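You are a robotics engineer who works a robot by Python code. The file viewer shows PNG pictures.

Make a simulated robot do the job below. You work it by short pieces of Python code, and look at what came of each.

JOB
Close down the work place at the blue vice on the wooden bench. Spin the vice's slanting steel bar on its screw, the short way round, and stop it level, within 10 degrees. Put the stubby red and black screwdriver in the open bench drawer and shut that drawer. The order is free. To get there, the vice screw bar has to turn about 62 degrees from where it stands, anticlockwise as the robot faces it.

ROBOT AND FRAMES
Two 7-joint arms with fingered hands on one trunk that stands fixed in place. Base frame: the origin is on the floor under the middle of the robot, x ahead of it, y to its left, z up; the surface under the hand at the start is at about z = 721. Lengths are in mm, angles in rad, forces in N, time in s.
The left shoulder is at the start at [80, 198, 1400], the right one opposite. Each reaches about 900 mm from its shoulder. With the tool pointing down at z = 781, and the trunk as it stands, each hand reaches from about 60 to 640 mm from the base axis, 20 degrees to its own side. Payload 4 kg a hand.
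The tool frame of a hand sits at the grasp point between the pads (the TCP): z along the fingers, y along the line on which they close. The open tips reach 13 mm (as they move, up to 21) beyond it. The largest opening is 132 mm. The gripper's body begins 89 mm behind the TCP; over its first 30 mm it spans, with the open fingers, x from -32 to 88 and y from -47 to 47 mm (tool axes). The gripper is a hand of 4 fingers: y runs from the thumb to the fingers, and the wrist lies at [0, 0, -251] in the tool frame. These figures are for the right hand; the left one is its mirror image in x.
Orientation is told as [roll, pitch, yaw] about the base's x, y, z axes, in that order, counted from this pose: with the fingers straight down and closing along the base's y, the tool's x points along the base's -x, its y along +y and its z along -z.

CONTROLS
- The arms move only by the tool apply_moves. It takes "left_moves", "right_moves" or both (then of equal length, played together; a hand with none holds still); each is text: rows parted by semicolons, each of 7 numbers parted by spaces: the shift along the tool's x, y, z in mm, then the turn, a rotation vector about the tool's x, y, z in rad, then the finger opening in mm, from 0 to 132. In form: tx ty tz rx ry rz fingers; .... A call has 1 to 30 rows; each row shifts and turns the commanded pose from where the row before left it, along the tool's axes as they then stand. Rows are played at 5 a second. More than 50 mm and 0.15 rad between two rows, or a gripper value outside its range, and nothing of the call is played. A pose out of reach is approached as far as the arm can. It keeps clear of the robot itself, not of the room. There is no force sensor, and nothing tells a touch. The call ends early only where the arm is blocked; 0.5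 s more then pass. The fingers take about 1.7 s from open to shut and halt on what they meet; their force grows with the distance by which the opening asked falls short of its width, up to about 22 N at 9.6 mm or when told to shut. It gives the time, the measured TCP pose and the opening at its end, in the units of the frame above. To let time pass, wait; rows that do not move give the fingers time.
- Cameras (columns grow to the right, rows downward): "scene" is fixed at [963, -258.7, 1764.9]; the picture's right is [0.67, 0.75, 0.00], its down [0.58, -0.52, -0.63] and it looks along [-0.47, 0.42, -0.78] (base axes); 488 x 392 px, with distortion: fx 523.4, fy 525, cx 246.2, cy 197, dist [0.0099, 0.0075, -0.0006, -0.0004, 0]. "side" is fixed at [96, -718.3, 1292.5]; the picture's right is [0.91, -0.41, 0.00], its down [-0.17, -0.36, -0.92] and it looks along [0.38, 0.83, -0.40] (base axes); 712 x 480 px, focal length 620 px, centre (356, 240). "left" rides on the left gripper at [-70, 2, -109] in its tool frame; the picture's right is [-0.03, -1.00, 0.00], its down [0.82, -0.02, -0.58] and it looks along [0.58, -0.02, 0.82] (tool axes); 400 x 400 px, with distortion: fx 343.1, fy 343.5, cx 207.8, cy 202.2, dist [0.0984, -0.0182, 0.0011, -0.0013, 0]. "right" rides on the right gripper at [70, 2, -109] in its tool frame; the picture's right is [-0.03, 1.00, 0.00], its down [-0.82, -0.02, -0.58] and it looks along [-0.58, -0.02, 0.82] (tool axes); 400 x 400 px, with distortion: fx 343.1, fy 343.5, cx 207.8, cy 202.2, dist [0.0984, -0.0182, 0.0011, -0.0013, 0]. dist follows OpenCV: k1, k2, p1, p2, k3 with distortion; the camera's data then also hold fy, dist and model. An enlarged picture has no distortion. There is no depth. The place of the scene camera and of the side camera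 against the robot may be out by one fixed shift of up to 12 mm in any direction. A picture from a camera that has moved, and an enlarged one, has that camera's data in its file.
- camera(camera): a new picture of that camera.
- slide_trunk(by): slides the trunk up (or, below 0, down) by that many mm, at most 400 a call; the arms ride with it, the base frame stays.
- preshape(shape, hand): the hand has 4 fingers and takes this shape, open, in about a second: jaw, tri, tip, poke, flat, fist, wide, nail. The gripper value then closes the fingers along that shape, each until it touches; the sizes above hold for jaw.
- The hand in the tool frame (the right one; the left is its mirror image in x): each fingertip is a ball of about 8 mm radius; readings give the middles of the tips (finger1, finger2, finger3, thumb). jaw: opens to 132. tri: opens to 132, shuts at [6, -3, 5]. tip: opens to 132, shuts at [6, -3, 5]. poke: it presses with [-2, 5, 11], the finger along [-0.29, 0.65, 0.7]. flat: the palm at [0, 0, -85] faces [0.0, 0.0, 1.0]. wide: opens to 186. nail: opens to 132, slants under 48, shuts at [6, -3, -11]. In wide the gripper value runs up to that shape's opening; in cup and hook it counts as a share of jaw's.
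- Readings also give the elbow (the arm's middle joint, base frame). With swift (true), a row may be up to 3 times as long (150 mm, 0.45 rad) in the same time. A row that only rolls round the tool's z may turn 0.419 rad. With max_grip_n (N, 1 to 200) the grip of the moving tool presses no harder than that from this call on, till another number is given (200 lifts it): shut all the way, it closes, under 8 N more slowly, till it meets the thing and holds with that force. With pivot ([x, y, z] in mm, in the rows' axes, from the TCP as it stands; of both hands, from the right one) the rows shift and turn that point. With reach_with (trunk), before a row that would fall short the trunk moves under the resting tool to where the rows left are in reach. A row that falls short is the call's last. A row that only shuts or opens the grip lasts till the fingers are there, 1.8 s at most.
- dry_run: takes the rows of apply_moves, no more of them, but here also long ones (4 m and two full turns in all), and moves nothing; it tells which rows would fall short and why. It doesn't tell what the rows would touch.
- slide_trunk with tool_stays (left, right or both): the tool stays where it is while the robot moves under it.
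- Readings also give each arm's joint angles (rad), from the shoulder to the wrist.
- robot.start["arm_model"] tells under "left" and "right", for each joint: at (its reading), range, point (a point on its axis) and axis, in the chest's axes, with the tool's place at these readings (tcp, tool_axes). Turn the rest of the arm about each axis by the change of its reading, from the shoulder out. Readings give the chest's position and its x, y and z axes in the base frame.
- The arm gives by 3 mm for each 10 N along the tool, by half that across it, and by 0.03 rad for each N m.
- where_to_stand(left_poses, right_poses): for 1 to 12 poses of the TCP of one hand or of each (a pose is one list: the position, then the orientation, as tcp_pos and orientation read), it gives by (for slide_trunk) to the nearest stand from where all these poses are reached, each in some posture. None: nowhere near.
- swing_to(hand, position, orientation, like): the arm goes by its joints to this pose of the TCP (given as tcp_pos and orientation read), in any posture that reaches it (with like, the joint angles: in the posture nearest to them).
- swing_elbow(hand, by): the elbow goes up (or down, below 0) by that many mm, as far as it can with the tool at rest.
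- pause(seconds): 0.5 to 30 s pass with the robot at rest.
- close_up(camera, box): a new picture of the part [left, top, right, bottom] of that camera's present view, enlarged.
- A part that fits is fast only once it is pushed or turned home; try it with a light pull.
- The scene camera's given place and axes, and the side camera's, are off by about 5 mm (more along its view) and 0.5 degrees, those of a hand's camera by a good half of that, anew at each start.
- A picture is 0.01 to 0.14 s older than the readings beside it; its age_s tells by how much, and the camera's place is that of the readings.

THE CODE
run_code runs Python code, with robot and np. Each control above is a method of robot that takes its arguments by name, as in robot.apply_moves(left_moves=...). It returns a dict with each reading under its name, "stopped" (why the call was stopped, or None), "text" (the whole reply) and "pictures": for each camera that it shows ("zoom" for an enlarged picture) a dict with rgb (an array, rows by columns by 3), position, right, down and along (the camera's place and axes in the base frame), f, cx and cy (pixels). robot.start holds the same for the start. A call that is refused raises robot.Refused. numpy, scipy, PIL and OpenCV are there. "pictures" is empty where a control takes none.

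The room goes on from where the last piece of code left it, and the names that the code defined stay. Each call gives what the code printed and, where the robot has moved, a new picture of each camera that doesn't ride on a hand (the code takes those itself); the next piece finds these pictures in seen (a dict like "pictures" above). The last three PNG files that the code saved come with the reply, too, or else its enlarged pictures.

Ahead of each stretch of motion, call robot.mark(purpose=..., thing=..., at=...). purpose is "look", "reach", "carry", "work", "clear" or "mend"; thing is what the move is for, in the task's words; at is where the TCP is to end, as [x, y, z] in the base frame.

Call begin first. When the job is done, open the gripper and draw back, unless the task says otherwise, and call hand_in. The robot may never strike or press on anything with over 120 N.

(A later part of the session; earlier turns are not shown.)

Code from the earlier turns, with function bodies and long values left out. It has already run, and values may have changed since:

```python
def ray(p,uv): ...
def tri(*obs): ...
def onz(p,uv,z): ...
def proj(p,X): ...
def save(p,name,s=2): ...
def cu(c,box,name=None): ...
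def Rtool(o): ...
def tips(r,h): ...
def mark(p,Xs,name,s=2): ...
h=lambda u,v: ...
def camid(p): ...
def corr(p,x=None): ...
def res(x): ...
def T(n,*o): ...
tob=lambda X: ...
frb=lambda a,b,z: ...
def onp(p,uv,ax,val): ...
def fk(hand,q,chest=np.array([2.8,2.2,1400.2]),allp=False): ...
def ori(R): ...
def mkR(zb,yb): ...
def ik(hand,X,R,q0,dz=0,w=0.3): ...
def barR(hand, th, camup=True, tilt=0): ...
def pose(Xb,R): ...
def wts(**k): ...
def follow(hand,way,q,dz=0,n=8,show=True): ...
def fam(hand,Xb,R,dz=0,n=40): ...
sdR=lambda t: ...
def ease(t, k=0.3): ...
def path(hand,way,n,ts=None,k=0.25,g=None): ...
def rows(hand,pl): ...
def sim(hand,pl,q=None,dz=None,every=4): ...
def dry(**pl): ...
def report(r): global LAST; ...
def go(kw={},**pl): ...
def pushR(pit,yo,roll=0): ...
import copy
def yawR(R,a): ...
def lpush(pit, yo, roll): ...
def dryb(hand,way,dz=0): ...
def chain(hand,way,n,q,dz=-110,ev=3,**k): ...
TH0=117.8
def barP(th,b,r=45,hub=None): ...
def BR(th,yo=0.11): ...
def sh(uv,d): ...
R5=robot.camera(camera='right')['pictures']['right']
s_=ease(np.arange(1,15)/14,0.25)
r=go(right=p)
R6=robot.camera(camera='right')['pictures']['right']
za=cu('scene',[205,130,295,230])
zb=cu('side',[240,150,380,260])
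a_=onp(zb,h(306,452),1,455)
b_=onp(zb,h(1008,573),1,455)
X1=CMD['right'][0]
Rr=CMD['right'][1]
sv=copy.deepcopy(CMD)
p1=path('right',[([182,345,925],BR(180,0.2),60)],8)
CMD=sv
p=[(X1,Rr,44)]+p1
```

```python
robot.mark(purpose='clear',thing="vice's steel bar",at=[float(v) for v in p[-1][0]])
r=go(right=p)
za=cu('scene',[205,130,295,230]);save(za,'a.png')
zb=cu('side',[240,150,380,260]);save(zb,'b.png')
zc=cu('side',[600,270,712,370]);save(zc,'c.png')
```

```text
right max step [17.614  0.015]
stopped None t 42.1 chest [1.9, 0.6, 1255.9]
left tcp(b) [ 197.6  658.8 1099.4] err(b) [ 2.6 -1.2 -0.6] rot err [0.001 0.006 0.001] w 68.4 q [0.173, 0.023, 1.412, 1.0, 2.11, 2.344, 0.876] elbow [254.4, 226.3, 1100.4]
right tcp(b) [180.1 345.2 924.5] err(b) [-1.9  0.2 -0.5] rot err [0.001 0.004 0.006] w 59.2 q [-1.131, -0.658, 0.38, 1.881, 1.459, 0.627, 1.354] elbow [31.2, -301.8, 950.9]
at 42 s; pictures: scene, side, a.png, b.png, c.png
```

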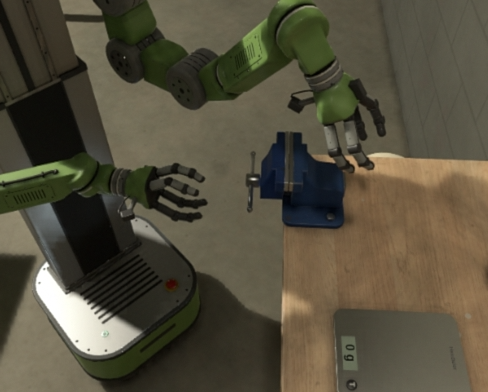

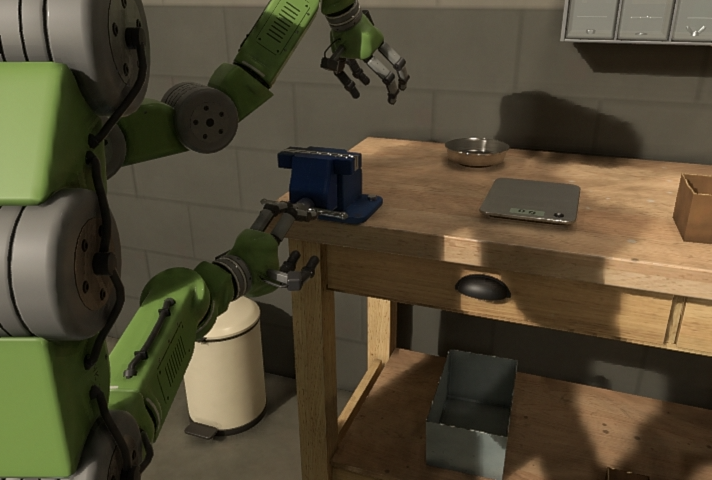

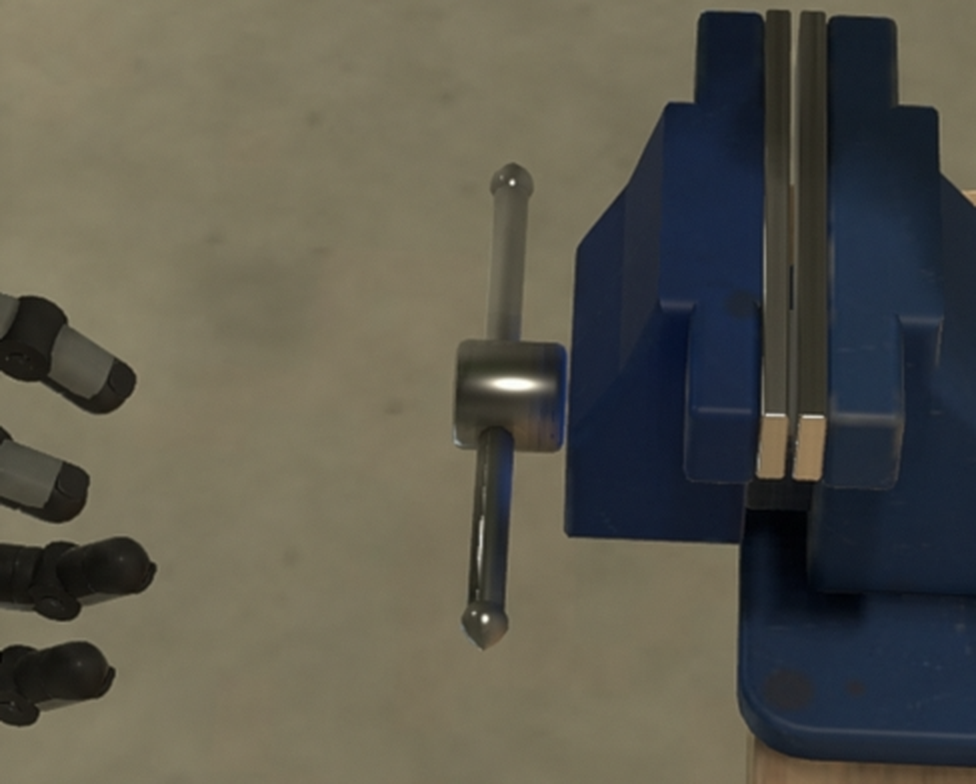

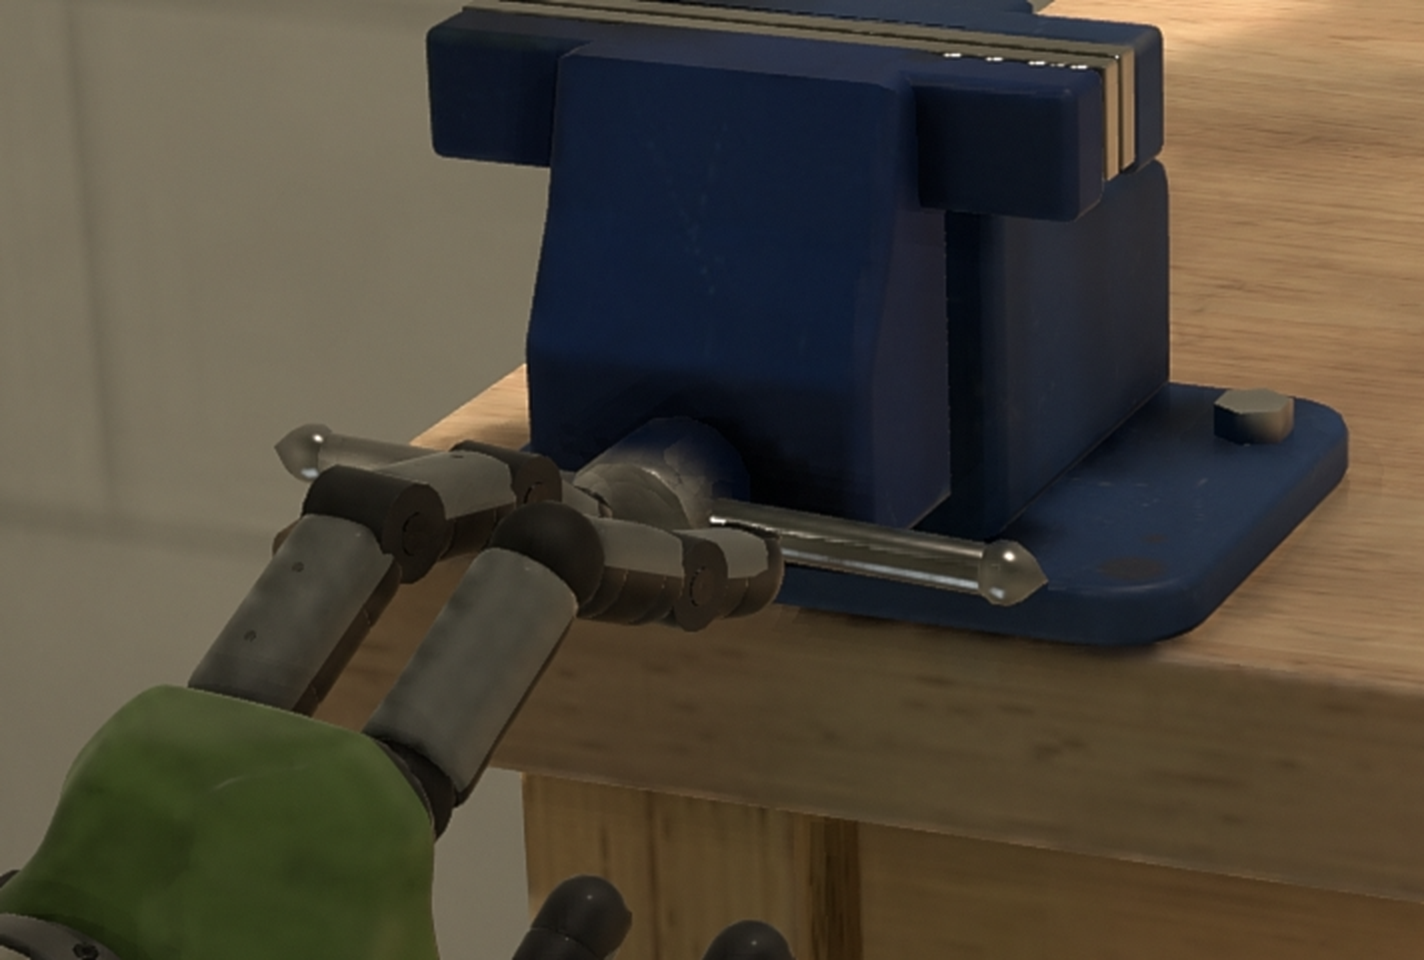

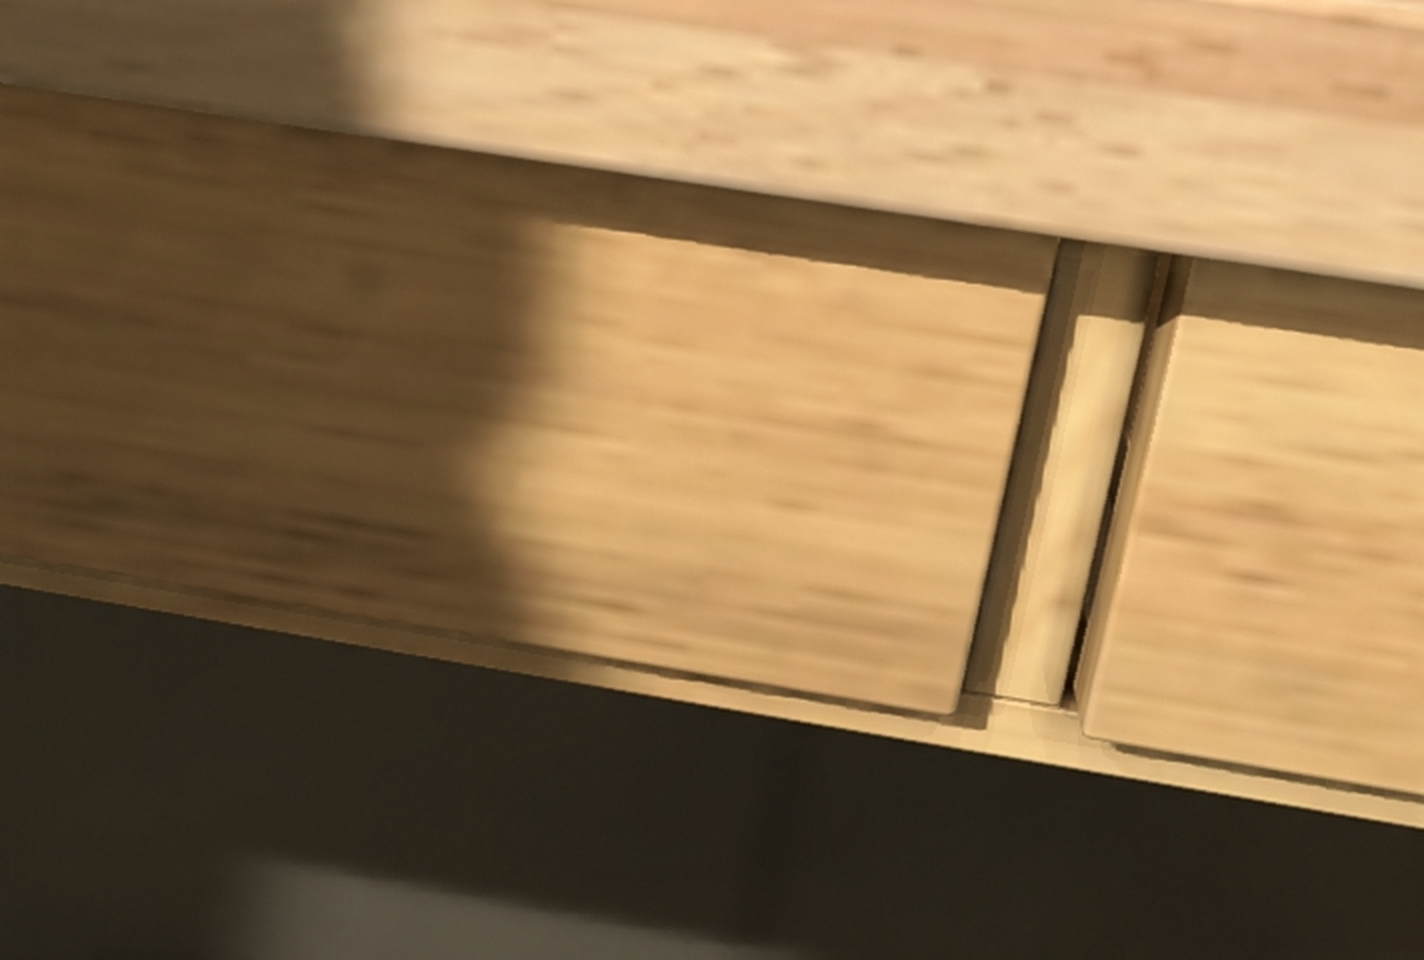

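Request:
hand_in()

```text
Handed in.
```

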